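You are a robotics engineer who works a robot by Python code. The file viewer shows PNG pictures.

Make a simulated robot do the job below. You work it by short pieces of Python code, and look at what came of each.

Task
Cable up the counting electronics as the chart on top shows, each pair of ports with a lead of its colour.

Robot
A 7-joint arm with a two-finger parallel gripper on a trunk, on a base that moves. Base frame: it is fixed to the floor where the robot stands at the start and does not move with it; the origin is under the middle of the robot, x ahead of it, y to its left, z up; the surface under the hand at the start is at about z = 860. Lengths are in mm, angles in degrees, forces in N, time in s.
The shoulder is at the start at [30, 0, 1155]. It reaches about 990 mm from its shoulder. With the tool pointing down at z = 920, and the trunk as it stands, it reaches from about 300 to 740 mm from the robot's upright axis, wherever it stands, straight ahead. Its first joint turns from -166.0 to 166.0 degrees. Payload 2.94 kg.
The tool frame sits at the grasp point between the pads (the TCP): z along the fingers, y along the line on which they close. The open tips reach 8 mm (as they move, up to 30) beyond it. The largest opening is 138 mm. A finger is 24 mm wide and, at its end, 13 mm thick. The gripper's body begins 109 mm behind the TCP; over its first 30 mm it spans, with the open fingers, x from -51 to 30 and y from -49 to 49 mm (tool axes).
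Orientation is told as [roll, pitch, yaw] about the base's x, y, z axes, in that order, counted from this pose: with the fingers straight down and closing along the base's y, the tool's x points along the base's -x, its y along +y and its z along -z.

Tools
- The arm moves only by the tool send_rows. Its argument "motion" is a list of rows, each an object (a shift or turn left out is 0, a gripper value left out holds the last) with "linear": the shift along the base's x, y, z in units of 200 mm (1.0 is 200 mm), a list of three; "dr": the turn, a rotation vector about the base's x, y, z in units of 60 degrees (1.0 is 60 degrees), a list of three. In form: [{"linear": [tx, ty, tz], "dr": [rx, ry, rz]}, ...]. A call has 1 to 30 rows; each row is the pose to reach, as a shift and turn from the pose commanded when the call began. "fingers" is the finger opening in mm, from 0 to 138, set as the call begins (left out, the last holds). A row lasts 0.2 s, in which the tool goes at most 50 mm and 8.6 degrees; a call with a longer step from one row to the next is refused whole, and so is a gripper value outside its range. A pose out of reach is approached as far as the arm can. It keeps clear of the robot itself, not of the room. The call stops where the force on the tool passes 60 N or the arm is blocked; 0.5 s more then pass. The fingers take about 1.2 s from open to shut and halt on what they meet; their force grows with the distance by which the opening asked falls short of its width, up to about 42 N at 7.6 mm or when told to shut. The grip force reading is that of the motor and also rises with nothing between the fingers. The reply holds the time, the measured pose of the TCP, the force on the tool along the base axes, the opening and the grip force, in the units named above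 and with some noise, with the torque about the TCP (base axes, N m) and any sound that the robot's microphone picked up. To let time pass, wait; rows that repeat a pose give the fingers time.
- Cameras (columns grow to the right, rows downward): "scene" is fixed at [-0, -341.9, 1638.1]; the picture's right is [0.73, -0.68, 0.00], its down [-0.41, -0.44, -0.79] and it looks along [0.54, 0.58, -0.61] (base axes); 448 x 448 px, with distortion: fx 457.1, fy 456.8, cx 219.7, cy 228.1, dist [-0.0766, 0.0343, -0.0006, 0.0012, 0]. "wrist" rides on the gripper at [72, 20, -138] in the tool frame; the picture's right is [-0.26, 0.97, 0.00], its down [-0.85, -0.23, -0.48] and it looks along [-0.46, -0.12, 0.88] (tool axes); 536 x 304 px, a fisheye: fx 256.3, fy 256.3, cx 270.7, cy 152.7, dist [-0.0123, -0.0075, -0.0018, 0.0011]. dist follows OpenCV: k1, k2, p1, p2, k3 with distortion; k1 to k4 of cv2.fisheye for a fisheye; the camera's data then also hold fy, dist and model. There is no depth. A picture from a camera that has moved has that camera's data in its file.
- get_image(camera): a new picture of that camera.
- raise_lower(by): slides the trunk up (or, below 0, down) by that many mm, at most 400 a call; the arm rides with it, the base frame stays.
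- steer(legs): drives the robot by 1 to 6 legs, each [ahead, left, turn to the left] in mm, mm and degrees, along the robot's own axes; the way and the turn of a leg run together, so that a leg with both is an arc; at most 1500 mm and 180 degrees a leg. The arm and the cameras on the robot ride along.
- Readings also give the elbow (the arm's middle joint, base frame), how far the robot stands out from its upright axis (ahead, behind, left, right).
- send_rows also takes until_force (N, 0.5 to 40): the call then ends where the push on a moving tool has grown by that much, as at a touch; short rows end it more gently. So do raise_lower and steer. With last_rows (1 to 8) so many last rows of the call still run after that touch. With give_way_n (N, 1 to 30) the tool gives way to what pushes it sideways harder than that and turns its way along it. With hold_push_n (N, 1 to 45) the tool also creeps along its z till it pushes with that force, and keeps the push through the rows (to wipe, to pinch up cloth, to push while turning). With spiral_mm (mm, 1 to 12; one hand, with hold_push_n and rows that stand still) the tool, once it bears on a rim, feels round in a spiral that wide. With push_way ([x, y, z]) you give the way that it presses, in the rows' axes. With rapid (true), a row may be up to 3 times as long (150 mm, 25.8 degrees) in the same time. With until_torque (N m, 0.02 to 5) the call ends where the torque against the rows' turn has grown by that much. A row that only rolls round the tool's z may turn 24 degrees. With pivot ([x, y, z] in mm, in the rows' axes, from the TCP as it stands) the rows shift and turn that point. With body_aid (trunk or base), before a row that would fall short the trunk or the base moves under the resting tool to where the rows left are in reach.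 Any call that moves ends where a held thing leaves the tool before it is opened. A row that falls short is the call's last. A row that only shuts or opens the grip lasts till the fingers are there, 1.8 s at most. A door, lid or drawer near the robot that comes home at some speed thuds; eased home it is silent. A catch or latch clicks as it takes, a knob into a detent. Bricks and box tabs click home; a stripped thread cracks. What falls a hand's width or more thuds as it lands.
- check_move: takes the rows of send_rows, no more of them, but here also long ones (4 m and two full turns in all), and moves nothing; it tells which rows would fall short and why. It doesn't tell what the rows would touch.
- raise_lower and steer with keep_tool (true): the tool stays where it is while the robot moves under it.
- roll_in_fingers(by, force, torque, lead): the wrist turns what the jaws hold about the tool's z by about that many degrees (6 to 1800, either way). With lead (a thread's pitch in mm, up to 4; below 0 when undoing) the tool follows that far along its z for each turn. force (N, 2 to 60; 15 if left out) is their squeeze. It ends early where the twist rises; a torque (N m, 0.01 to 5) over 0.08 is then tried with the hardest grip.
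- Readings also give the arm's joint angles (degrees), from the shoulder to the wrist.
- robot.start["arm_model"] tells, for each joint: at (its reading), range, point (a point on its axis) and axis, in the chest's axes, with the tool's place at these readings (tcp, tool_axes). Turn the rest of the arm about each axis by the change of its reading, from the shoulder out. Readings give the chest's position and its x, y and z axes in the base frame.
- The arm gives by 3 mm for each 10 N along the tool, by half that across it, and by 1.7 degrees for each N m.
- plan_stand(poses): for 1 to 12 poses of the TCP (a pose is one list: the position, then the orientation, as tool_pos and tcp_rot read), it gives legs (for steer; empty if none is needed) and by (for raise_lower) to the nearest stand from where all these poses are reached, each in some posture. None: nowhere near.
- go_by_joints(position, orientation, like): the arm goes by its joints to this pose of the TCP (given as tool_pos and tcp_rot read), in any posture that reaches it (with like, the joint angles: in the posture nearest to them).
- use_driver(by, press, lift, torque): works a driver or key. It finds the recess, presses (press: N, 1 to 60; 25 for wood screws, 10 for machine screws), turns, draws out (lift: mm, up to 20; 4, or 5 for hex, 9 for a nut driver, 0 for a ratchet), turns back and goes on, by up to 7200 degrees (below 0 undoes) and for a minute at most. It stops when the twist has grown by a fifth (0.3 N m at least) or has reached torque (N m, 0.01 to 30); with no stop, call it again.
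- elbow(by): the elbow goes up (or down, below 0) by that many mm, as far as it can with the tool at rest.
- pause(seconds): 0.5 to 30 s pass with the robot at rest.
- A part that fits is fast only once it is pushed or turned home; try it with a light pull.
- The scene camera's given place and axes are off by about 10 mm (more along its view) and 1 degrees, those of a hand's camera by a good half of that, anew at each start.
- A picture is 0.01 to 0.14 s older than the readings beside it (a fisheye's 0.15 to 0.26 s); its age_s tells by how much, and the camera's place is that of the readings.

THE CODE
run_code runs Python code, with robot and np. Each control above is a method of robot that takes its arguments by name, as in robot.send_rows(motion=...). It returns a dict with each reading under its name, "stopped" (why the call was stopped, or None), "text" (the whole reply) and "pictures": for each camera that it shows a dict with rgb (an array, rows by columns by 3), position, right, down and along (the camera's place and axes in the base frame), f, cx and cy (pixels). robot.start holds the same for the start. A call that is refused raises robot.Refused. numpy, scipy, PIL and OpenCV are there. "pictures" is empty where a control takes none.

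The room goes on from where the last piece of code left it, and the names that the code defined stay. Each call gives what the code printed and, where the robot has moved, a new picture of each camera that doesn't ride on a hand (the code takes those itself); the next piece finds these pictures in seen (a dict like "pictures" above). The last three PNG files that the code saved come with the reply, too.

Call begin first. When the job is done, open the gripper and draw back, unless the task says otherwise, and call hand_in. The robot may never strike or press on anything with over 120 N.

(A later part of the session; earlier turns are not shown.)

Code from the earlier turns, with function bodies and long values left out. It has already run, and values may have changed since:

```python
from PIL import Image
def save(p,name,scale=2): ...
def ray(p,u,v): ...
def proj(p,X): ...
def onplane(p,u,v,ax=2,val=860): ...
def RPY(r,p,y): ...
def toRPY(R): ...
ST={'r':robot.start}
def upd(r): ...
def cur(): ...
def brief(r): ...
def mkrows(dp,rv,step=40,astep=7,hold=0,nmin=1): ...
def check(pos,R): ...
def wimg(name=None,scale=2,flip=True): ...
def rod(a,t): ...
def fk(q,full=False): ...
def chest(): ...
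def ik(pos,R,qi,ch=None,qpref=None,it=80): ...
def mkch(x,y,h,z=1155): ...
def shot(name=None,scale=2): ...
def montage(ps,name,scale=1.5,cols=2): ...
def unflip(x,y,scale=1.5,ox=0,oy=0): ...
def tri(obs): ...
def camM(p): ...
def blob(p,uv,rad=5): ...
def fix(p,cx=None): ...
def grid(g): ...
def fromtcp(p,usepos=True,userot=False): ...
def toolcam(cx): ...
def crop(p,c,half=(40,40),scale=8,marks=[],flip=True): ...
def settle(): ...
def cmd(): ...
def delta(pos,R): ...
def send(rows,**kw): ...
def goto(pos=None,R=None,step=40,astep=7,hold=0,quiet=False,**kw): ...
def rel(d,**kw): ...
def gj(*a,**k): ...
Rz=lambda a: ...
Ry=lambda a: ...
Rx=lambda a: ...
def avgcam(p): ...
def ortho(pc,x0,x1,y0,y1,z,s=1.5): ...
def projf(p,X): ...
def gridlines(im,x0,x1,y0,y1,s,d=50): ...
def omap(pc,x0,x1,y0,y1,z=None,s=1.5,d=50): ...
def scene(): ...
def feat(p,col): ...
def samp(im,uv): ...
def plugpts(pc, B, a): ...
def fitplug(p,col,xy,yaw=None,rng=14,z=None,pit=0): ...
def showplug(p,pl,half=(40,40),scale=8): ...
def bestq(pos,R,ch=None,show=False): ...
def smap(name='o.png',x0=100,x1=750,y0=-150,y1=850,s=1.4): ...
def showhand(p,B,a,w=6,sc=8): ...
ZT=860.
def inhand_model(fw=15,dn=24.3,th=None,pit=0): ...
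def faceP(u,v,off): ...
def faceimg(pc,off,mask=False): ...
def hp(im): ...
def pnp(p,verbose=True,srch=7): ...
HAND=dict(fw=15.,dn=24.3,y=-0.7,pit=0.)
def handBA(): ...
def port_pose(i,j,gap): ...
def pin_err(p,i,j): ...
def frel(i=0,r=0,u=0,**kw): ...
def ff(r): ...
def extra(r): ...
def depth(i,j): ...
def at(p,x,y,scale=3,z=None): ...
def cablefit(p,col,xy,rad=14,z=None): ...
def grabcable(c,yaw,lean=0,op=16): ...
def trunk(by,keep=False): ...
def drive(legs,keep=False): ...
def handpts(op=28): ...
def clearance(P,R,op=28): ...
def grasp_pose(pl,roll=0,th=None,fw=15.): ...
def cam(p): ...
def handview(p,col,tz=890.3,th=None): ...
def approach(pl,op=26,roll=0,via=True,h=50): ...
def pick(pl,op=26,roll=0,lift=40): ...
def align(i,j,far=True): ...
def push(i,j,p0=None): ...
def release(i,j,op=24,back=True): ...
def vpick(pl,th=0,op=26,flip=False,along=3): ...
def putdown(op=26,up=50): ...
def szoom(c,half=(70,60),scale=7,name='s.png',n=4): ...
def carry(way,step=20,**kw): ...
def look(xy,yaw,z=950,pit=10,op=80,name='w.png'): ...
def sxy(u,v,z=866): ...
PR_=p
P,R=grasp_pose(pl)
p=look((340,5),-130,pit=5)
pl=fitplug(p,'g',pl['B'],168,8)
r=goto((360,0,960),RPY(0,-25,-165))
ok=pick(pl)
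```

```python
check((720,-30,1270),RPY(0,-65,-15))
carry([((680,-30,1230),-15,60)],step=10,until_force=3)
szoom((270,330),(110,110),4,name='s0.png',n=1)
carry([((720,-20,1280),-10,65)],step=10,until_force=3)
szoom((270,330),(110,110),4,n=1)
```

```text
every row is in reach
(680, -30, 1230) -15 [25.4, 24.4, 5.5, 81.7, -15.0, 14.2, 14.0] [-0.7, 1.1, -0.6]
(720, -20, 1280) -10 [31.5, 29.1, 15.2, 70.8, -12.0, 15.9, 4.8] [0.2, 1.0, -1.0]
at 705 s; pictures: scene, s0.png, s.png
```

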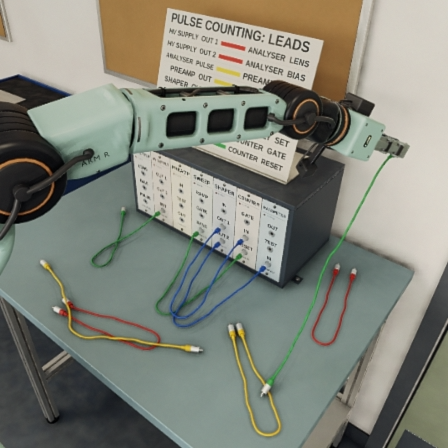

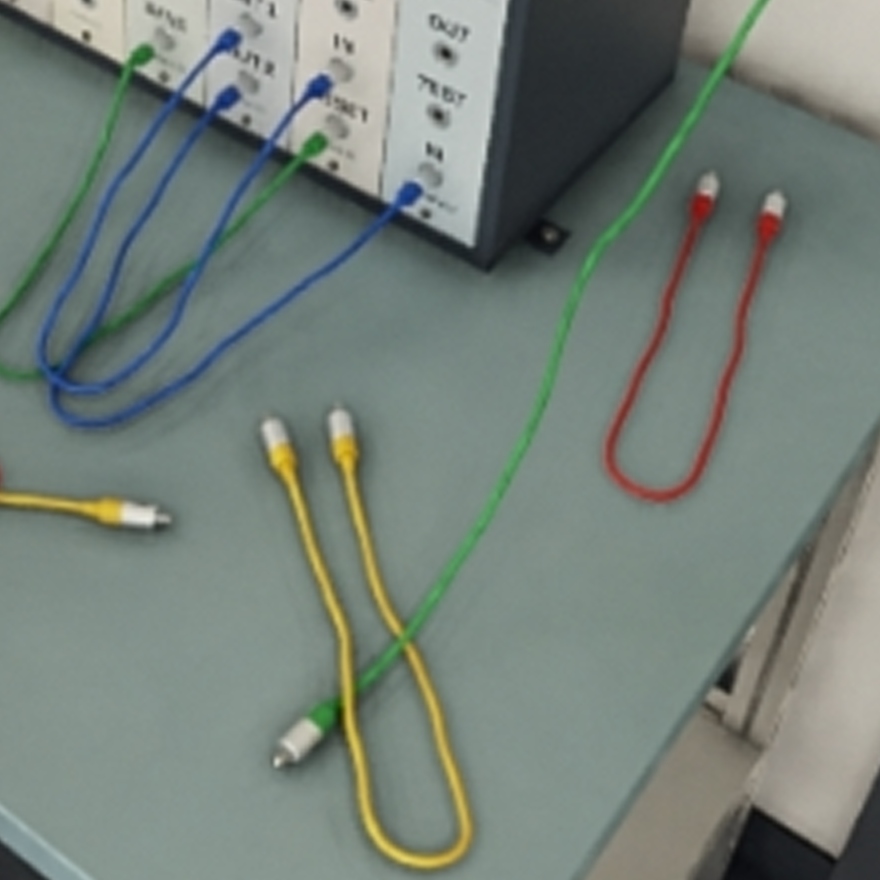

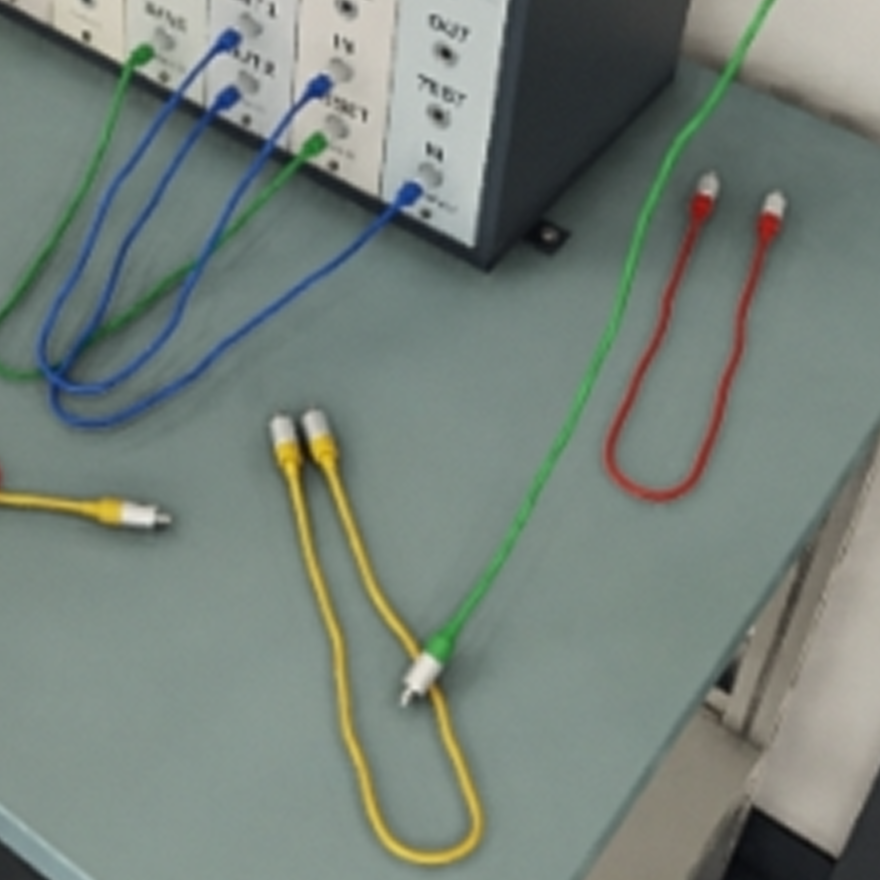

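```python
carry([((700,0,1350),-5,65),((640,40,1375),0,60)],step=8)
robot.pause(seconds=1)
szoom((270,300),(110,110),4,name='s0.png',n=1)
carry([((590,75,1345),5,55),((510,170,1280),9,45),((490,290,1130),9,40),((540,350,1020),9,40)],step=12)
szoom((240,300),(120,110),4,n=1)
```

```text
(700, 0, 1350) -5 [38.1, 25.8, 25.2, 65.7, -6.8, 25.7, -4.6] [0.6, -0.5, 0.0]
(640, 40, 1375) 0 [46.3, 17.8, 34.3, 70.4, -1.3, 35.0, -10.2] [0.1, -0.1, -0.4]
(590, 75, 1345) 5 [53.7, 10.8, 39.2, 81.2, 8.9, 37.1, -19.7] [1.0, -0.1, 0.1]
(510, 170, 1280) 9 [51.4, -1.3, 40.8, 97.3, 13.4, 40.1, -17.8] [-0.1, 0.1, -0.9]
(490, 290, 1130) 9 [32.1, 7.6, 43.4, 112.0, -26.0, 24.7, 28.1] [-0.3, -0.2, 0.7]
(540, 350, 1020) 9 [7.1, 25.2, 25.6, 108.0, -66.3, 19.8, 69.7] [-0.4, 1.5, -0.4]
at 724 s; pictures: scene, s0.png, s.png
```

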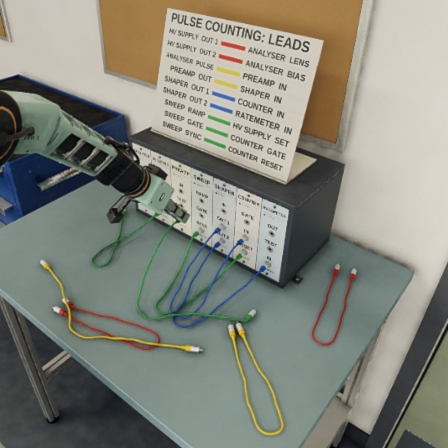

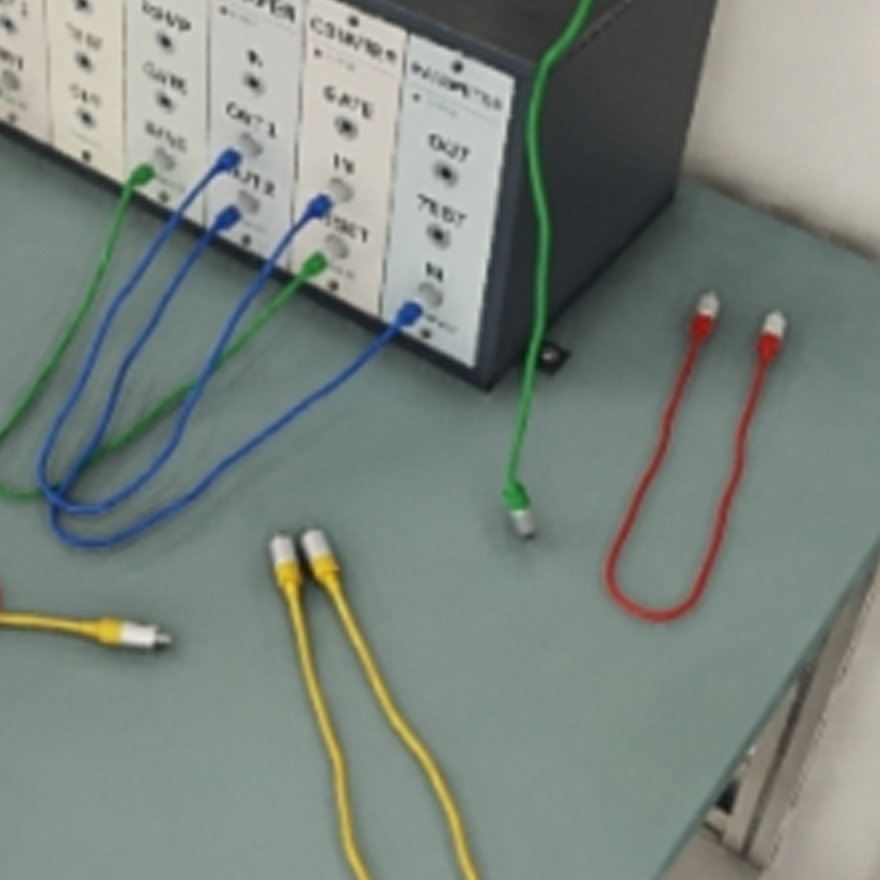

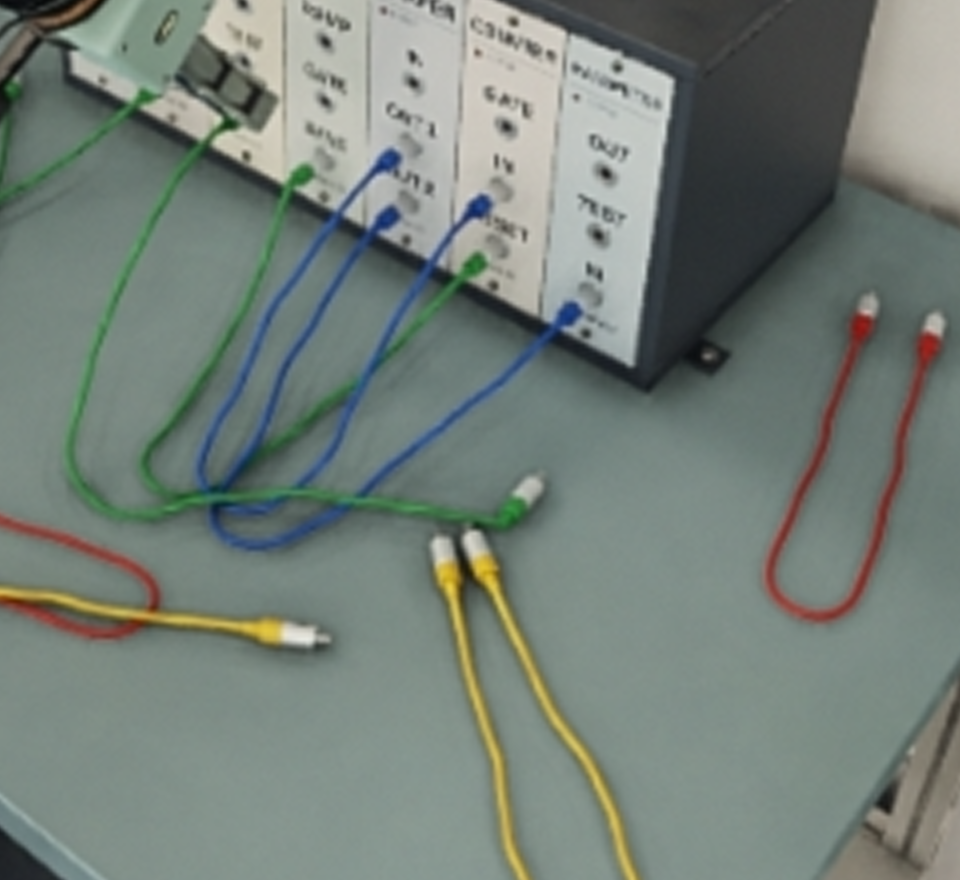

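```python
HAND['fw']=15.
p=align(3,1)
if push(3,1,p):
    release(3,1)
    goto((500,180,1050),RPY(0,-15,9))
    xy=sxy(120+520/4,190+500/4); print(xy)
    p=look(xy+[-10,0,0],9,pit=5,z=960)
```

```text
t 725.5 pos [559.1, 358.2, 987.4] rot [-0.3, -40.1, 9.5] F [0.1, -0.9, -0.7] T [-0.01, -0.01, -0.01] w 11.7 gf 41.6 stop None
[2.4, 31.0, 20.5, 104.5, -72.9, 18.1, 76.1]
pnp n 41 rms 0.1 tcp [558.6  358.94 985.8 ] read [559.1 358.4 987.2] rpy [ -0.27 -40.02   9.52]
pin rel port (in, right, up) [-27.77  -0.76   0.65]
pnp n 40 rms 0.11 tcp [582.34 362.01 984.53] read [581.6 361.2 985.4] rpy [ -0.29 -40.05   9.54]
pin rel port (in, right, up) [-3.84 -0.   -0.59]
stage1 [-1.24 -0.42  0.18] 4.47 []
stage2 [-2.91 -1.23 -0.99] 13.43 ['heard: snap', "stopped in row 12: the force on the tool changed by as much as was asked; the commanded pose now lies on the row's line, as far along as the tool got"] []
pull test [ 2.18  0.27 -1.31] 13.43 []
t 741.4 pos [500.8, 179.3, 1053.3] rot [-0.1, -15.5, 9.4] F [-0.1, -0.1, -0.9] T [-0.01, 0.04, 0.0] w 23.6 gf 0.1 stop None
[548.59 113.58 866.  ]
t 742.5 pos [539.1, 110.6, 963.1] rot [0.3, 4.6, 9.2] F [-2.0, -0.5, 0.3] T [-0.04, -0.06, 0.0] w 79.3 gf 0.2 stop None
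[31.8, 53.0, 39.7, 64.8, -31.7, 77.2, 4.5]
at 743 s; pictures: scene, b.png, w.png
```

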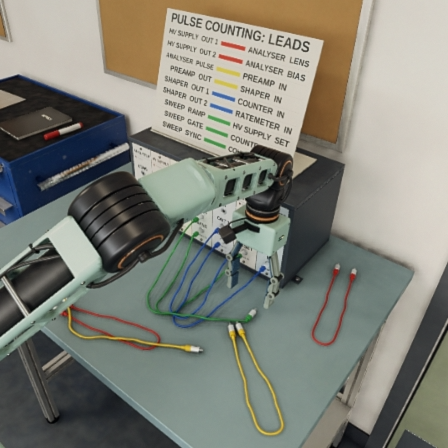

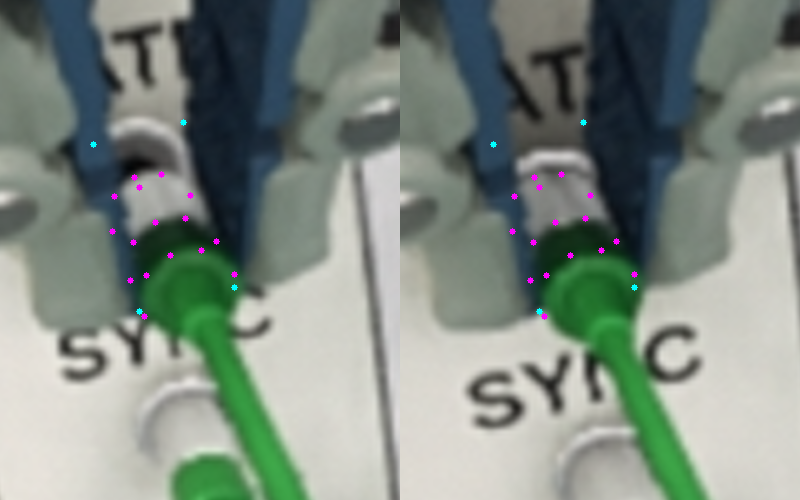

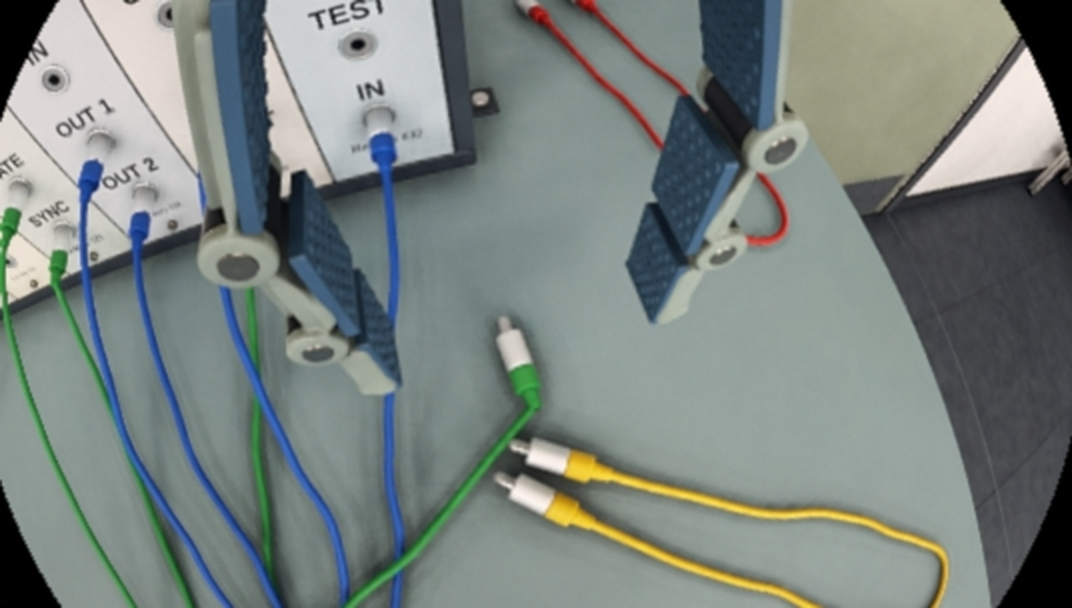

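```python
import inspect
FWT=16.3
def pick(pl,op=26,roll=0,lift=40):
    col=pl['col']; P,R=approach(pl,op,roll); P=P-pl['a']*(FWT-16)
    r=goto(P+[0,0,7],R,hold=2,quiet=True,step=25)
    tgt=FWT-(0.6 if col=='b' else 0)
    for tr in range(3):
        r=send(mkrows([0,0,-13],[0,0,0],1.5),until_force=3)
        pb=shot(); hv=handview(pb,col); print('touch z',pb['tcp'][2],'in hand',hv['B'][:2],round(hv['yaw'],1),round(hv['score'],2))
        if pb['tcp'][2]>893.2 or hv['score']<1.3 or not r['stopped']:
            Image.fromarray(showhand(pb,*inhand_model(15),op/2,6)).save('a.png'); print('CHECK'); return False
        d=hv['B'][:2]-[tgt,-0.5]
        if (abs(d[0])<1.3 and abs(d[1])<3) or tr==2: break
        rel(Rz(pl['yaw'])@np.r_[d*0.8,0]+[0,0,5],quiet=True,hold=2)
    r=send([{'linear':[0,0,0]}],fingers=0); pc_=shot(); h1=handview(pc_,col)
    rel((0,0,lift),step=15,hold=1,quiet=True); pd=shot(); h2=handview(pd,col)
    print('width',ST['r']['gripper_width'],'closed',h1['B'][:2],round(h1['yaw'],1),'lifted',h2['B'][:2],round(h2['yaw'],1))
    HAND.update(fw=float(hv['B'][0]-0.5),dn=24.3,y=-0.3,pit=0.,col=col,ref=h1,pic=pc_)
    B,a=handBA()
    Image.fromarray(np.hstack([showhand(pb,B,a,op/2,5),showhand(pc_,B,a,6,5),showhand(pd,B,a,6,5)])).save('a.png')
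    return 10.5<ST['r']['gripper_width']<13.5
pl=fitplug(p,'g',at(p,520,368,2),None,8); print(pl); assert pl['score']>1.8
ok=pick(pl)
if ok:
    carry([((540,130,1030),9),((560,220,1050),9)])
    p=align(5,0)
    if push(5,0,p):
        release(5,0)
        goto((480,200,1100),RPY(0,-15,9))
```

```text
{'B': array([544.38, 108.97, 866.  ]), 'yaw': np.float64(13.652486519243809), 'a': array([0.97, 0.24, 0.  ]), 'score': np.float64(2.192689895629883), 'col': 'g'}
grasp [529.8  105.43 890.3 ] yaw 14 clear 107.0
t 744.8 pos [532.9, 104.8, 941.9] rot [-0.4, -40.6, 14.1] F [-0.2, -0.2, 0.0] T [-0.01, 0.0, 0.04] w 26.1 gf 0.6 stop None
[47.8, 33.0, 33.5, 116.5, -42.8, -2.0, 13.0]
touch z 890.0 in hand [14.64  2.59] 0.5 1.86
touch z 890.9 in hand [16.69  0.12] 0.7 1.89
width 12.1 closed [15.42 -0.89] -0.2 lifted [13.83 -0.93] -0.4
(540, 130, 1030) 9 [52.0, 24.6, 45.0, 113.1, -34.8, 11.6, 15.5] [0.3, -0.2, 0.4]
(560, 220, 1050) 9 [30.7, 22.4, 33.6, 107.8, -37.4, 15.7, 28.6] [-0.6, -0.9, 0.1]
t 759.4 pos [582.2, 222.4, 1031.1] rot [0.0, -39.9, 8.9] F [-0.6, 0.4, 0.0] T [-0.04, 0.03, 0.0] w 12.1 gf 41.6 stop None
[25.8, 26.8, 28.9, 104.3, -40.4, 14.7, 31.2]
pnp n 30 rms 0.13 tcp [ 582.37  222.3  1031.01] read [ 582.2  222.4 1031.1] rpy [ -0.01 -39.95   8.93]
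pin rel port (in, right, up) [-24.98   1.67   0.64]
pnp n 29 rms 0.12 tcp [ 600.78  227.94 1028.49] read [ 601.2  227.9 1029.3] rpy [ -0.01 -39.93   8.96]
pin rel port (in, right, up) [-5.92 -0.98 -1.89]
stage1 [-4.2  -0.05 -0.08] 4.32 []
stage2 [-4.17 -0.41  0.31] 10.83 ['heard: snap', "stopped in row 10: the force on the tool changed by as much as was asked; the commanded pose now lies on the row's line, as far along as the tool got"] []
pull test [ 2.61  0.05 -1.15] 10.76 []
t 773.8 pos [480.6, 200.3, 1100.2] rot [-0.2, -15.5, 9.1] F [-0.3, -0.3, -0.5] T [0.05, -0.03, 0.0] w 24.8 gf 0.1 stop None
at 774 s; pictures: scene, a.png, b.png
```

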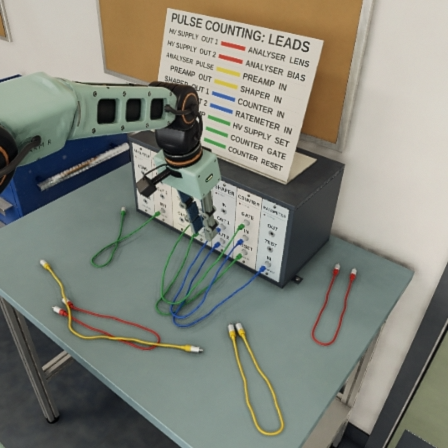

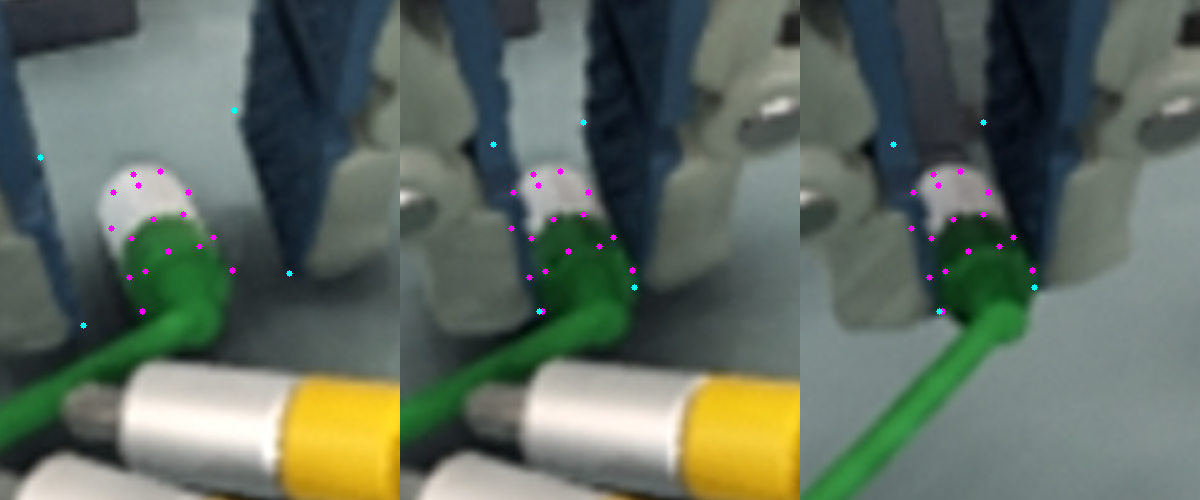

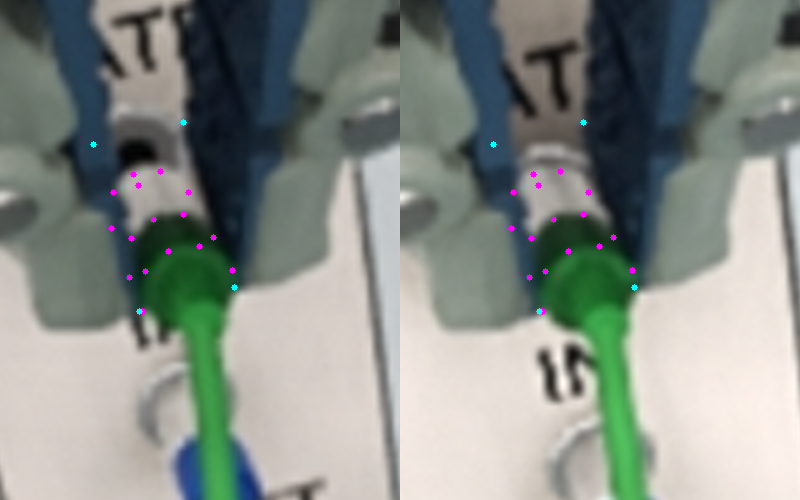

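```python
gj((480,80,1020),RPY(0,0,30))
p=look((470,60),40,z=940,pit=10,op=120)
Image.fromarray(omap(cam(p),330,580,-130,170,ZT+4,3.5,50)).save('o.png')
for xy in [(505,97),(485,105)]: print(fitplug(p,'y',xy,60,8))
```

```text
like [ 20.17  31.05   6.27  83.95  -3.56  65.18 -34.96] err 0.0
t 775.5 pos [480.4, 80.6, 1019.4] rot [0.4, -0.1, 30.0] F [1.9, -0.4, -0.5] T [0.02, -0.01, 0.01] w 24.3 gf 0.0 stop None
q [20.3, 31.1, 6.4, 83.8, -3.2, 65.5, -35.2]
t 777.1 pos [470.5, 62.4, 941.0] rot [-0.4, 10.0, 40.0] F [-0.3, 0.0, -0.4] T [-0.03, -0.03, 0.0] w 119.8 gf 0.1 stop None
[17.3, 40.0, 4.8, 83.0, -11.6, 64.5, -39.4]
{'B': array([499.69,  94.6 , 866.  ]), 'yaw': np.float64(64.05046913012731), 'a': array([0.44, 0.9 , 0.  ]), 'score': np.float64(2.2007029056549072), 'col': 'y'}
{'B': array([482.66, 104.05, 866.  ]), 'yaw': np.float64(56.913471239339685), 'a': array([0.55, 0.84, 0.  ]), 'score': np.float64(2.154788017272949), 'col': 'y'}
at 778 s; pictures: scene, w.png, o.png
```

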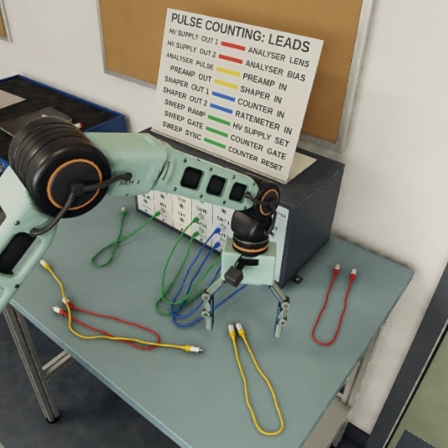

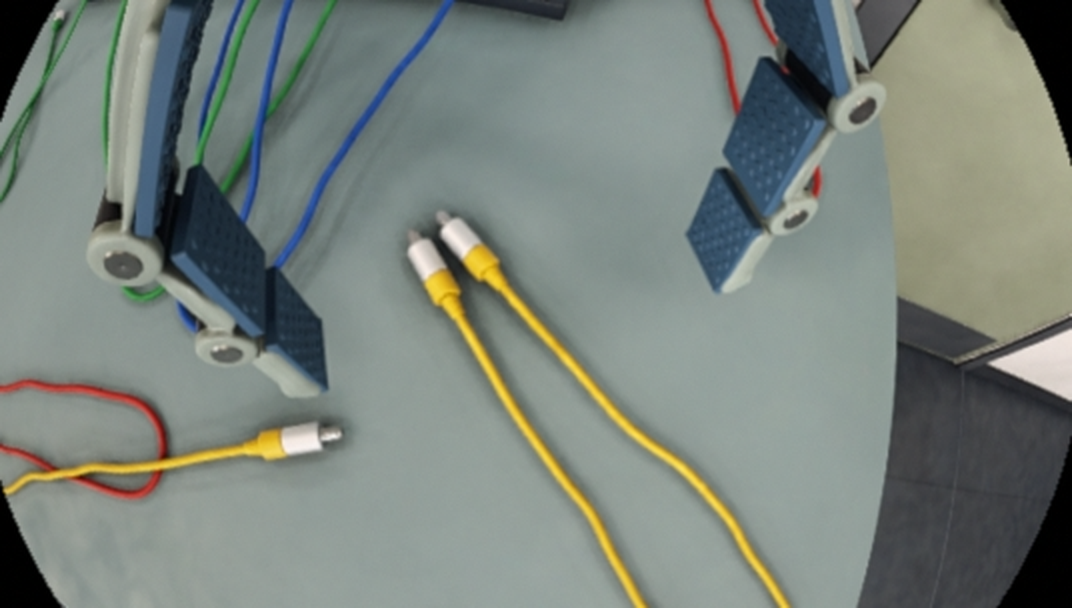

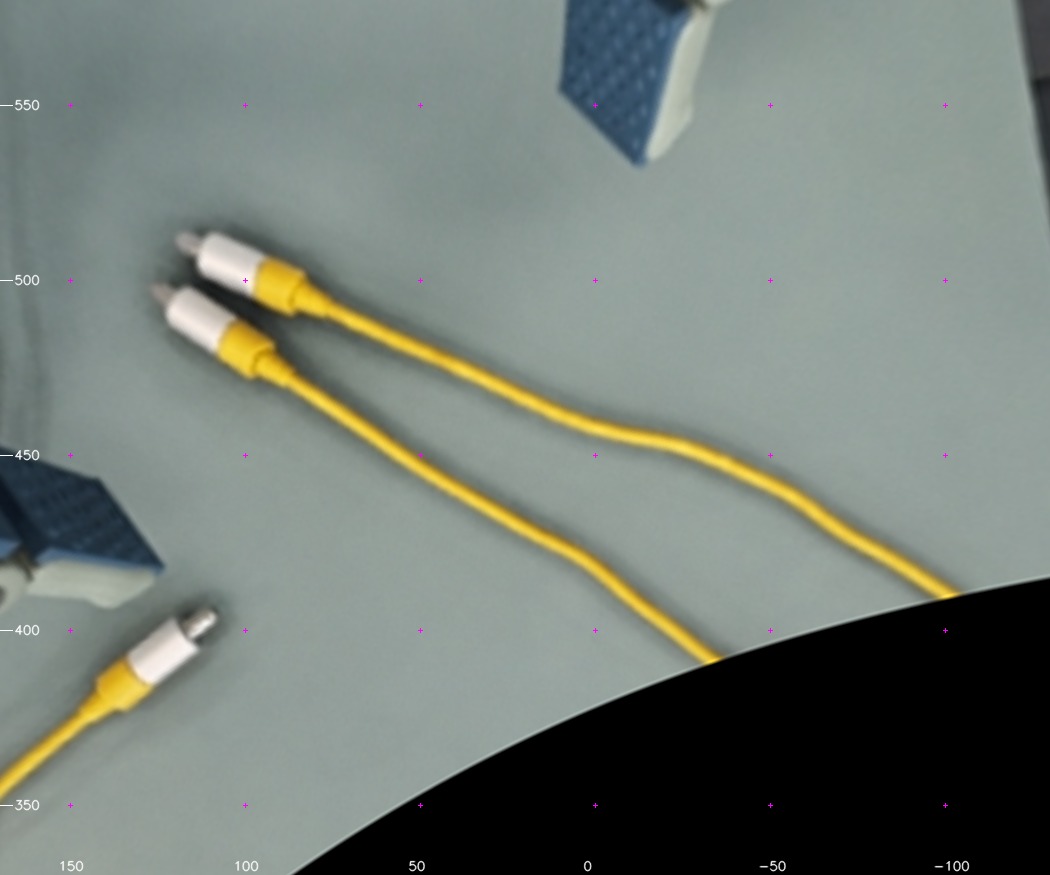

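```python
c,yw=cablefit(p,'y',(474,36),10)
grabcable(c,yw)
rel((42,-16,0),step=8,quiet=True,hold=1)
rel((0,0,-7),quiet=True,hold=1)
send([{'linear':[0,0,0]}],fingers=20)
rel((0,0,50),quiet=True)
p=look((490,90),45,z=945,pit=10,op=100)
pl=fitplug(p,'y',(483,104),57,12); print(pl); print(fitplug(p,'y',(542,78),60,14))
```

```text
cable [474.37  35.87 862.  ] 65.3 [1.34 5.72]
t 781.3 pos [475.0, 36.8, 888.7] rot [-0.1, 0.2, 65.3] F [0.1, -0.7, 1.1] T [0.02, 0.05, 0.01] w 16.1 gf 0.1 stop stopped in row 7: the force on the tool changed by as much as was asked; the commanded pose now lies on the row's line, as far along as the tool got
t 783.5 pos [475.1, 36.3, 888.6] rot [-0.2, 0.2, 65.3] F [-0.8, 0.8, 3.7] T [-0.05, -0.02, 0.0] w 2.5 gf 42.1 stop None
t 784.6 pos [473.4, 37.0, 897.0] rot [-0.1, 0.2, 65.3] F [0.7, 0.1, 0.3] T [-0.01, -0.02, -0.03] w 2.5 gf 41.7 stop None
t 790.0 pos [489.5, 88.8, 943.5] rot [-0.3, 9.9, 44.7] F [0.0, -1.1, -0.8] T [0.01, -0.01, 0.0] w 99.6 gf 0.5 stop None
[14.5, 41.9, 5.6, 78.9, -12.2, 66.5, -41.0]
{'B': array([482.72, 104.86, 866.  ]), 'yaw': np.float64(56.025318271970974), 'a': array([0.56, 0.83, 0.  ]), 'score': np.float64(2.1327381134033203), 'col': 'y'}
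{'B': array([527.77,  77.17, 866.  ]), 'yaw': np.float64(115.20518301578204), 'a': array([-0.43,  0.9 ,  0.  ]), 'score': np.float64(2.1601994037628174), 'col': 'y'}
at 790 s; pictures: scene, w.png
```

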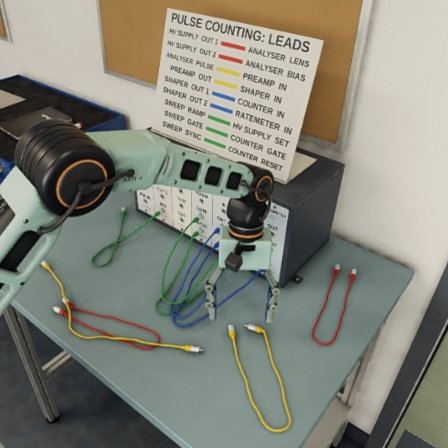

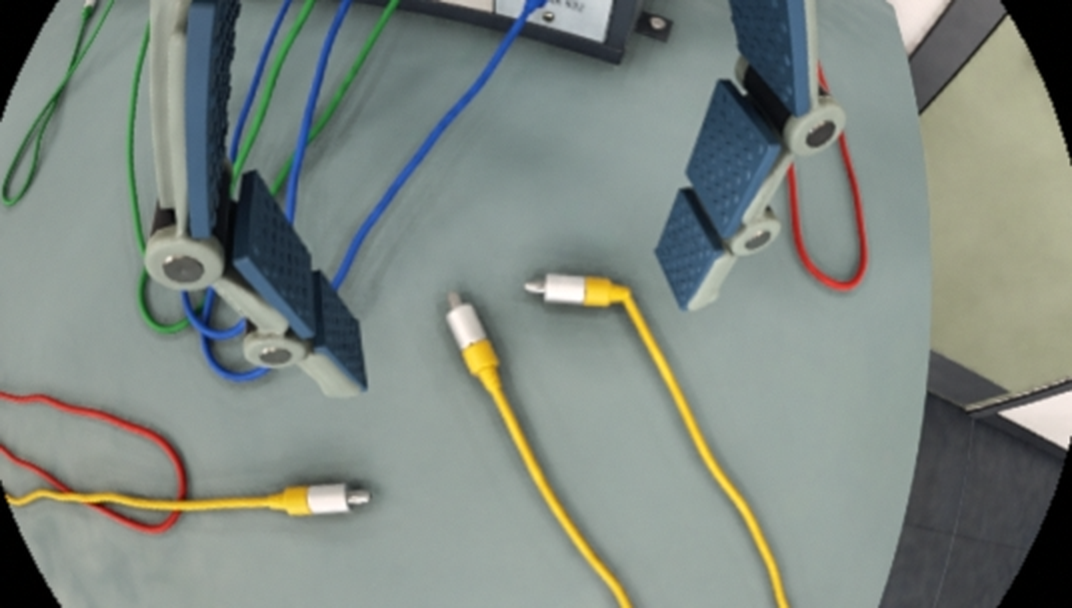

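```python
ok=pick(pl,op=24)
if ok:
    carry([((470,150,1060),45),((460,260,1110),25)],step=15)
    szoom((240,320),(130,120),3.5,name='s0.png',n=1)
    carry([((470,400,1090),12),((520,430,990),9)],step=15)
    szoom((240,320),(130,120),3.5,n=1)
```

```text
grasp [474.34  92.42 890.3 ] yaw 56 clear 157.0
t 792.5 pos [473.3, 90.4, 939.8] rot [-0.6, -40.0, 56.2] F [0.0, -0.7, 0.0] T [-0.01, 0.03, 0.0] w 24.2 gf 0.0 stop None
[64.3, 41.2, 40.5, 106.2, 24.8, 35.2, -100.7]
touch z 890.2 in hand [19.63 -0.55] -0.0 2.02
touch z 890.4 in hand [16.34 -0.67] -0.2 2.04
width 12.1 closed [15.65 -0.78] -1.2 lifted [14.42 -0.67] -0.6
(470, 150, 1060) 45 [64.4, 20.9, 46.4, 112.4, 33.5, 35.7, -84.5] [0.2, -0.9, 0.1]
(460, 260, 1110) 25 [47.4, 3.2, 45.8, 120.0, 27.8, 21.6, -41.6] [-0.3, -0.3, -0.7]
(470, 400, 1090) 12 [-4.3, 12.4, 20.2, 112.1, -44.6, 23.6, 55.1] [0.8, 0.8, 0.1]
(520, 430, 990) 9 [-16.9, 28.8, 8.1, 105.2, -66.6, 19.2, 81.1] [-0.6, -0.4, 0.2]
at 813 s; pictures: scene, a.png, s0.png, s.png
```

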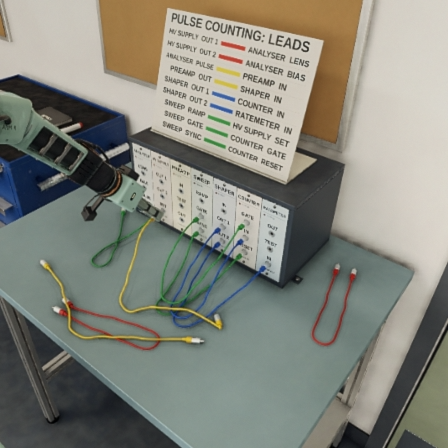

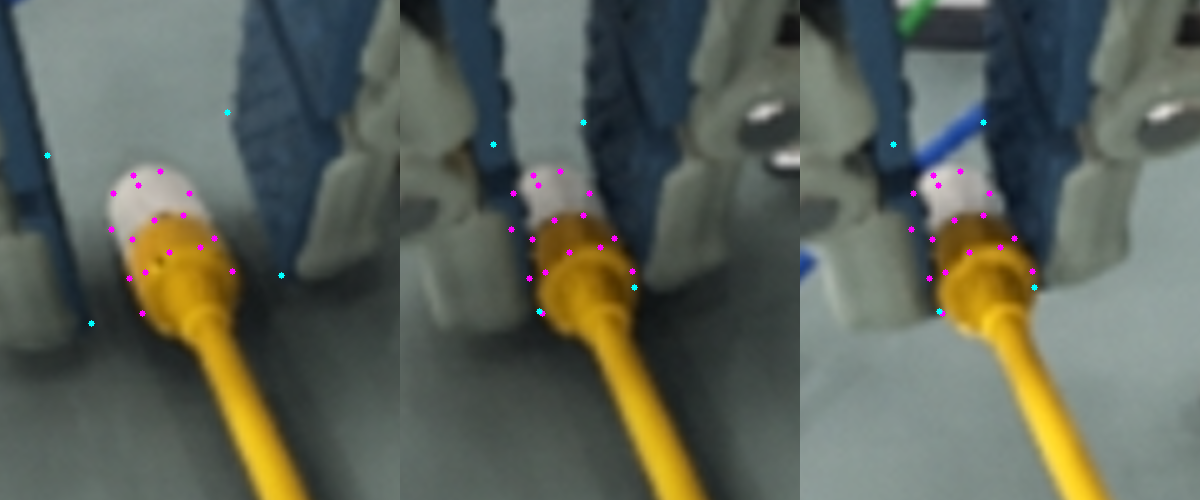

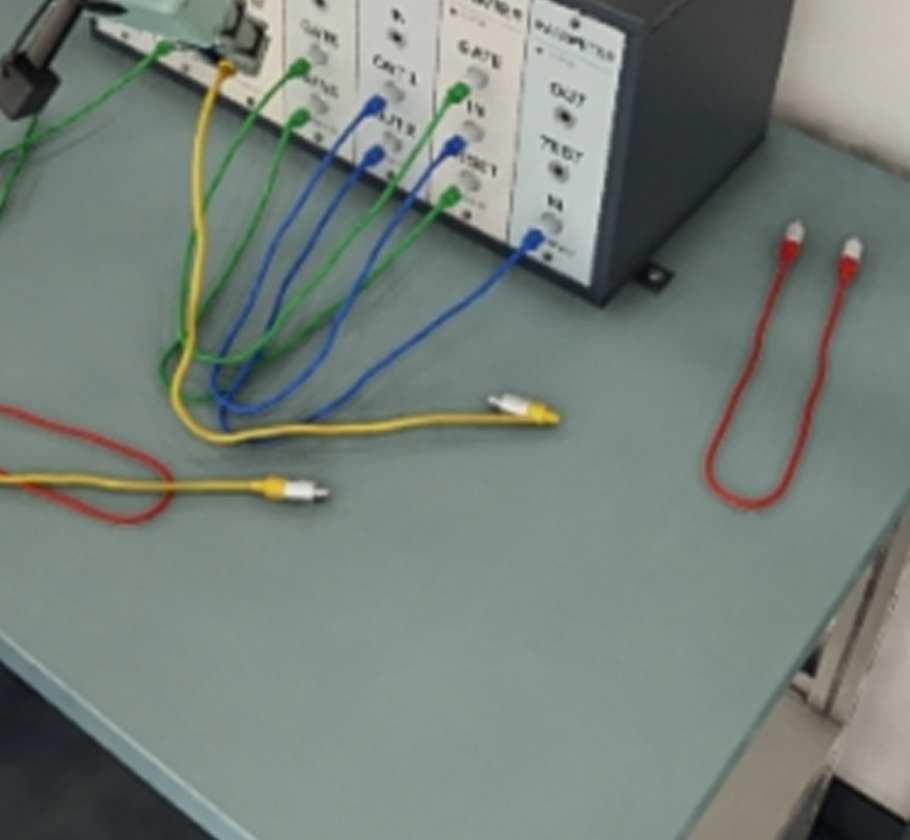

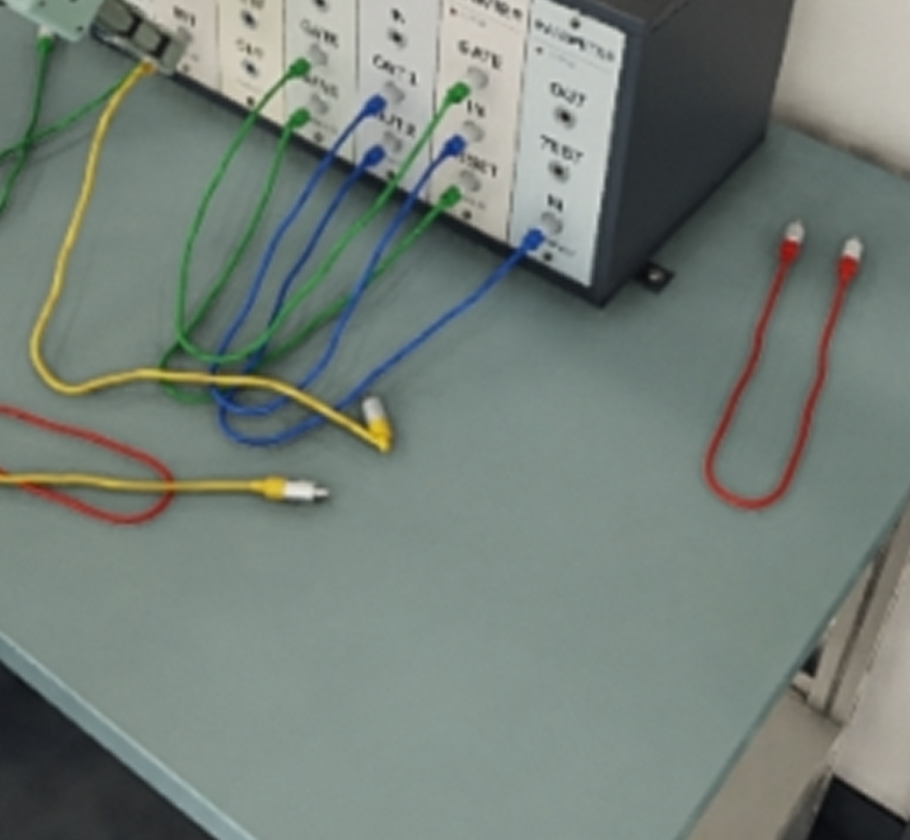

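```python
p=align(2,2)
if push(2,2,p):
    release(2,2)
    goto((460,380,1080),RPY(0,-15,15))
    gj((460,170,1060),RPY(0,0,30))
    p=look((470,150),30,pit=10,z=975,op=100)
    Image.fromarray(omap(cam(p),360,600,40,300,ZT+4,3.5,50)).save('o.png')
```

```text
t 814.1 pos [550.6, 426.7, 938.6] rot [0.3, -40.1, 9.1] F [0.1, -0.2, -0.5] T [0.01, 0.01, -0.02] w 12.1 gf 41.5 stop None
[-20.0, 36.9, 1.3, 100.8, -73.8, 13.9, 88.6]
pnp n 24 rms 0.17 tcp [550.32 426.23 938.78] read [550.4 426.5 938.8] rpy [  0.21 -39.99   9.07]
pin rel port (in, right, up) [-24.38  -0.35  -1.22]
pnp n 22 rms 0.23 tcp [567.61 429.36 940.63] read [567.4 429.3 940.2] rpy [  0.17 -39.92   9.07]
pin rel port (in, right, up) [-6.84 -0.64  0.58]
stage1 [-3.09  0.64  0.36] 4.21 []
stage2 [-2.74 -0.54 -0.59] 11.5 ['heard: snap', "stopped in row 11: the force on the tool changed by as much as was asked; the commanded pose now lies on the row's line, as far along as the tool got"] []
pull test [ 2.54 -1.26 -2.57] 11.54 []
t 831.7 pos [462.8, 383.1, 1080.5] rot [0.0, -15.3, 15.0] F [-0.3, 0.8, -0.8] T [-0.03, 0.03, 0.02] w 24.3 gf 0.1 stop None
like [  9.62  25.13   4.58  86.37  -2.09  68.56 -26.38] err 0.0
t 833.4 pos [460.0, 170.2, 1059.5] rot [0.2, -0.1, 30.1] F [-0.1, -0.4, 0.0] T [-0.01, 0.01, 0.01] w 24.3 gf 0.1 stop None
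q [10.5, 25.2, 5.7, 86.4, -2.3, 68.5, -26.2]
t 835.0 pos [469.6, 151.8, 976.0] rot [-0.3, 10.0, 29.9] F [0.5, 0.8, 0.3] T [-0.01, -0.03, 0.03] w 100.3 gf 0.0 stop None
[8.0, 38.1, 3.4, 80.3, -7.3, 70.7, -23.8]
at 835 s; pictures: scene, b.png, w.png, o.png
```

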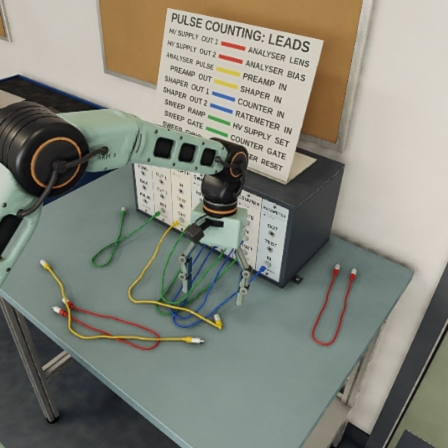

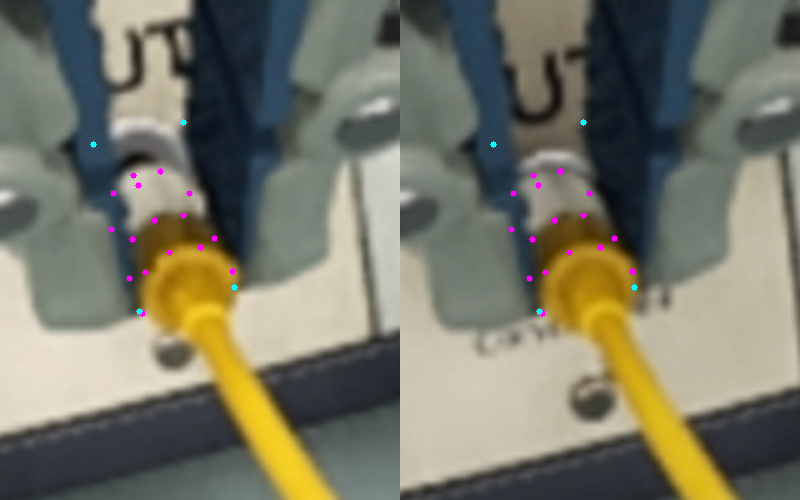

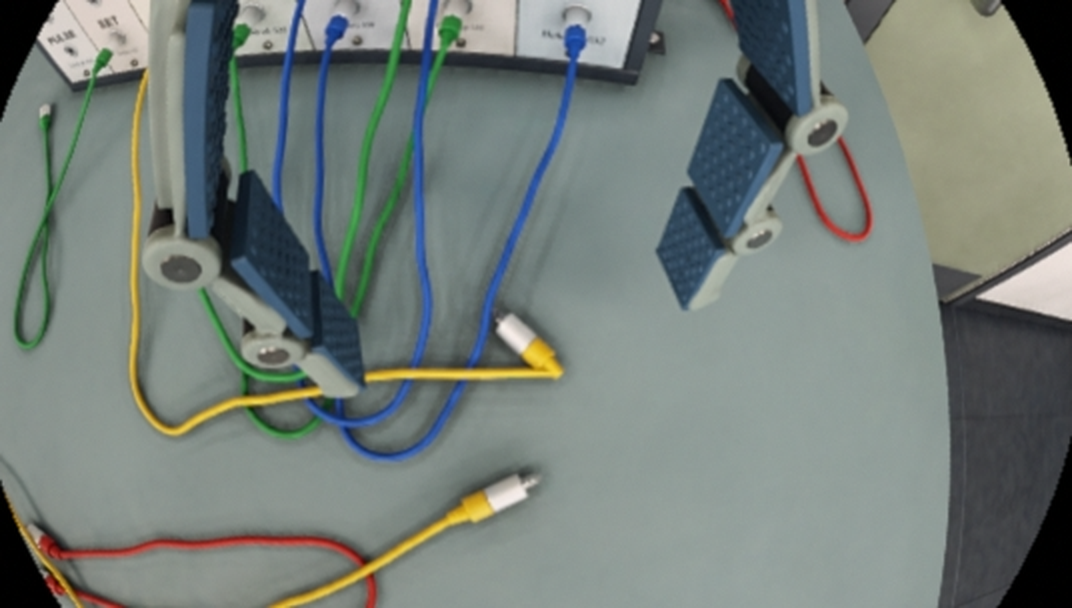

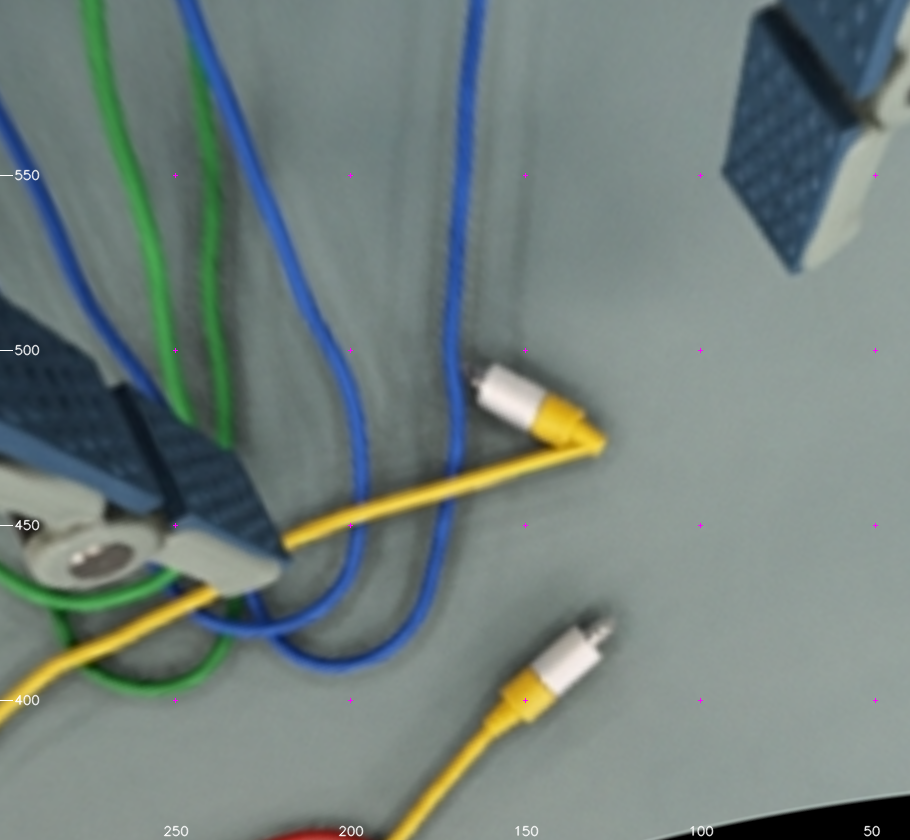

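```python
pl=fitplug(p,'y',(482,146),60,8); print(pl)
be=pl['B']-pl['a']*19; print(be)
c=be+[22,-9,0]
goto((c[0],c[1],940),RPY(0,0,0),fingers=0,hold=4)
goto((c[0],c[1],895),None,hold=2,step=20)
r=send(mkrows([0,0,-11],[0,0,0],1.5),until_force=3); brief(r)
rel((0,0,1.5),quiet=True,hold=1)
r=rel((-46,0,0),step=4,until_force=4)
rel((4,0,50),quiet=True,step=20)
p=look((465,130),20,pit=10,z=960,op=100)
Image.fromarray(omap(cam(p),360,600,40,300,ZT+4,3.5,50)).save('o.png')
```

```text
{'B': array([481.68, 146.13, 866.  ]), 'yaw': np.float64(60.900002565112686), 'a': array([0.49, 0.87, 0.  ]), 'score': np.float64(2.093862295150757), 'col': 'y'}
[472.44 129.53 866.  ]
t 837.3 pos [494.1, 121.6, 938.9] rot [-0.3, 0.3, -0.2] F [0.8, 1.1, 0.8] T [0.01, 0.0, 0.01] w 0.1 gf 31.8 stop None
t 838.4 pos [497.1, 122.4, 895.6] rot [-0.3, 0.3, -0.1] F [-0.8, 0.1, -0.4] T [0.01, -0.02, -0.01] w 0.1 gf 31.8 stop None
t 840.6 pos [494.5, 120.6, 885.8] rot [-0.3, 0.2, -0.1] F [0.2, -0.6, -0.7] T [-0.01, -0.04, -0.03] w 0.1 gf 31.6 stop stopped in row 8: the force on the tool changed by as much as was asked; the commanded pose now lies on the row's line, as far along as the tool got
t 844.5 pos [449.0, 121.3, 888.4] rot [-0.3, 0.2, -0.1] F [0.9, 1.0, -0.4] T [-0.03, 0.01, -0.03] w 0.1 gf 31.8 stop None
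t 846.9 pos [465.2, 130.0, 960.9] rot [0.1, 9.6, 20.1] F [-0.2, -0.4, 0.3] T [0.03, -0.01, -0.02] w 99.6 gf 0.1 stop None
[9.9, 38.7, 1.6, 81.7, -4.6, 68.9, -18.3]
at 847 s; pictures: scene, w.png, o.png
```

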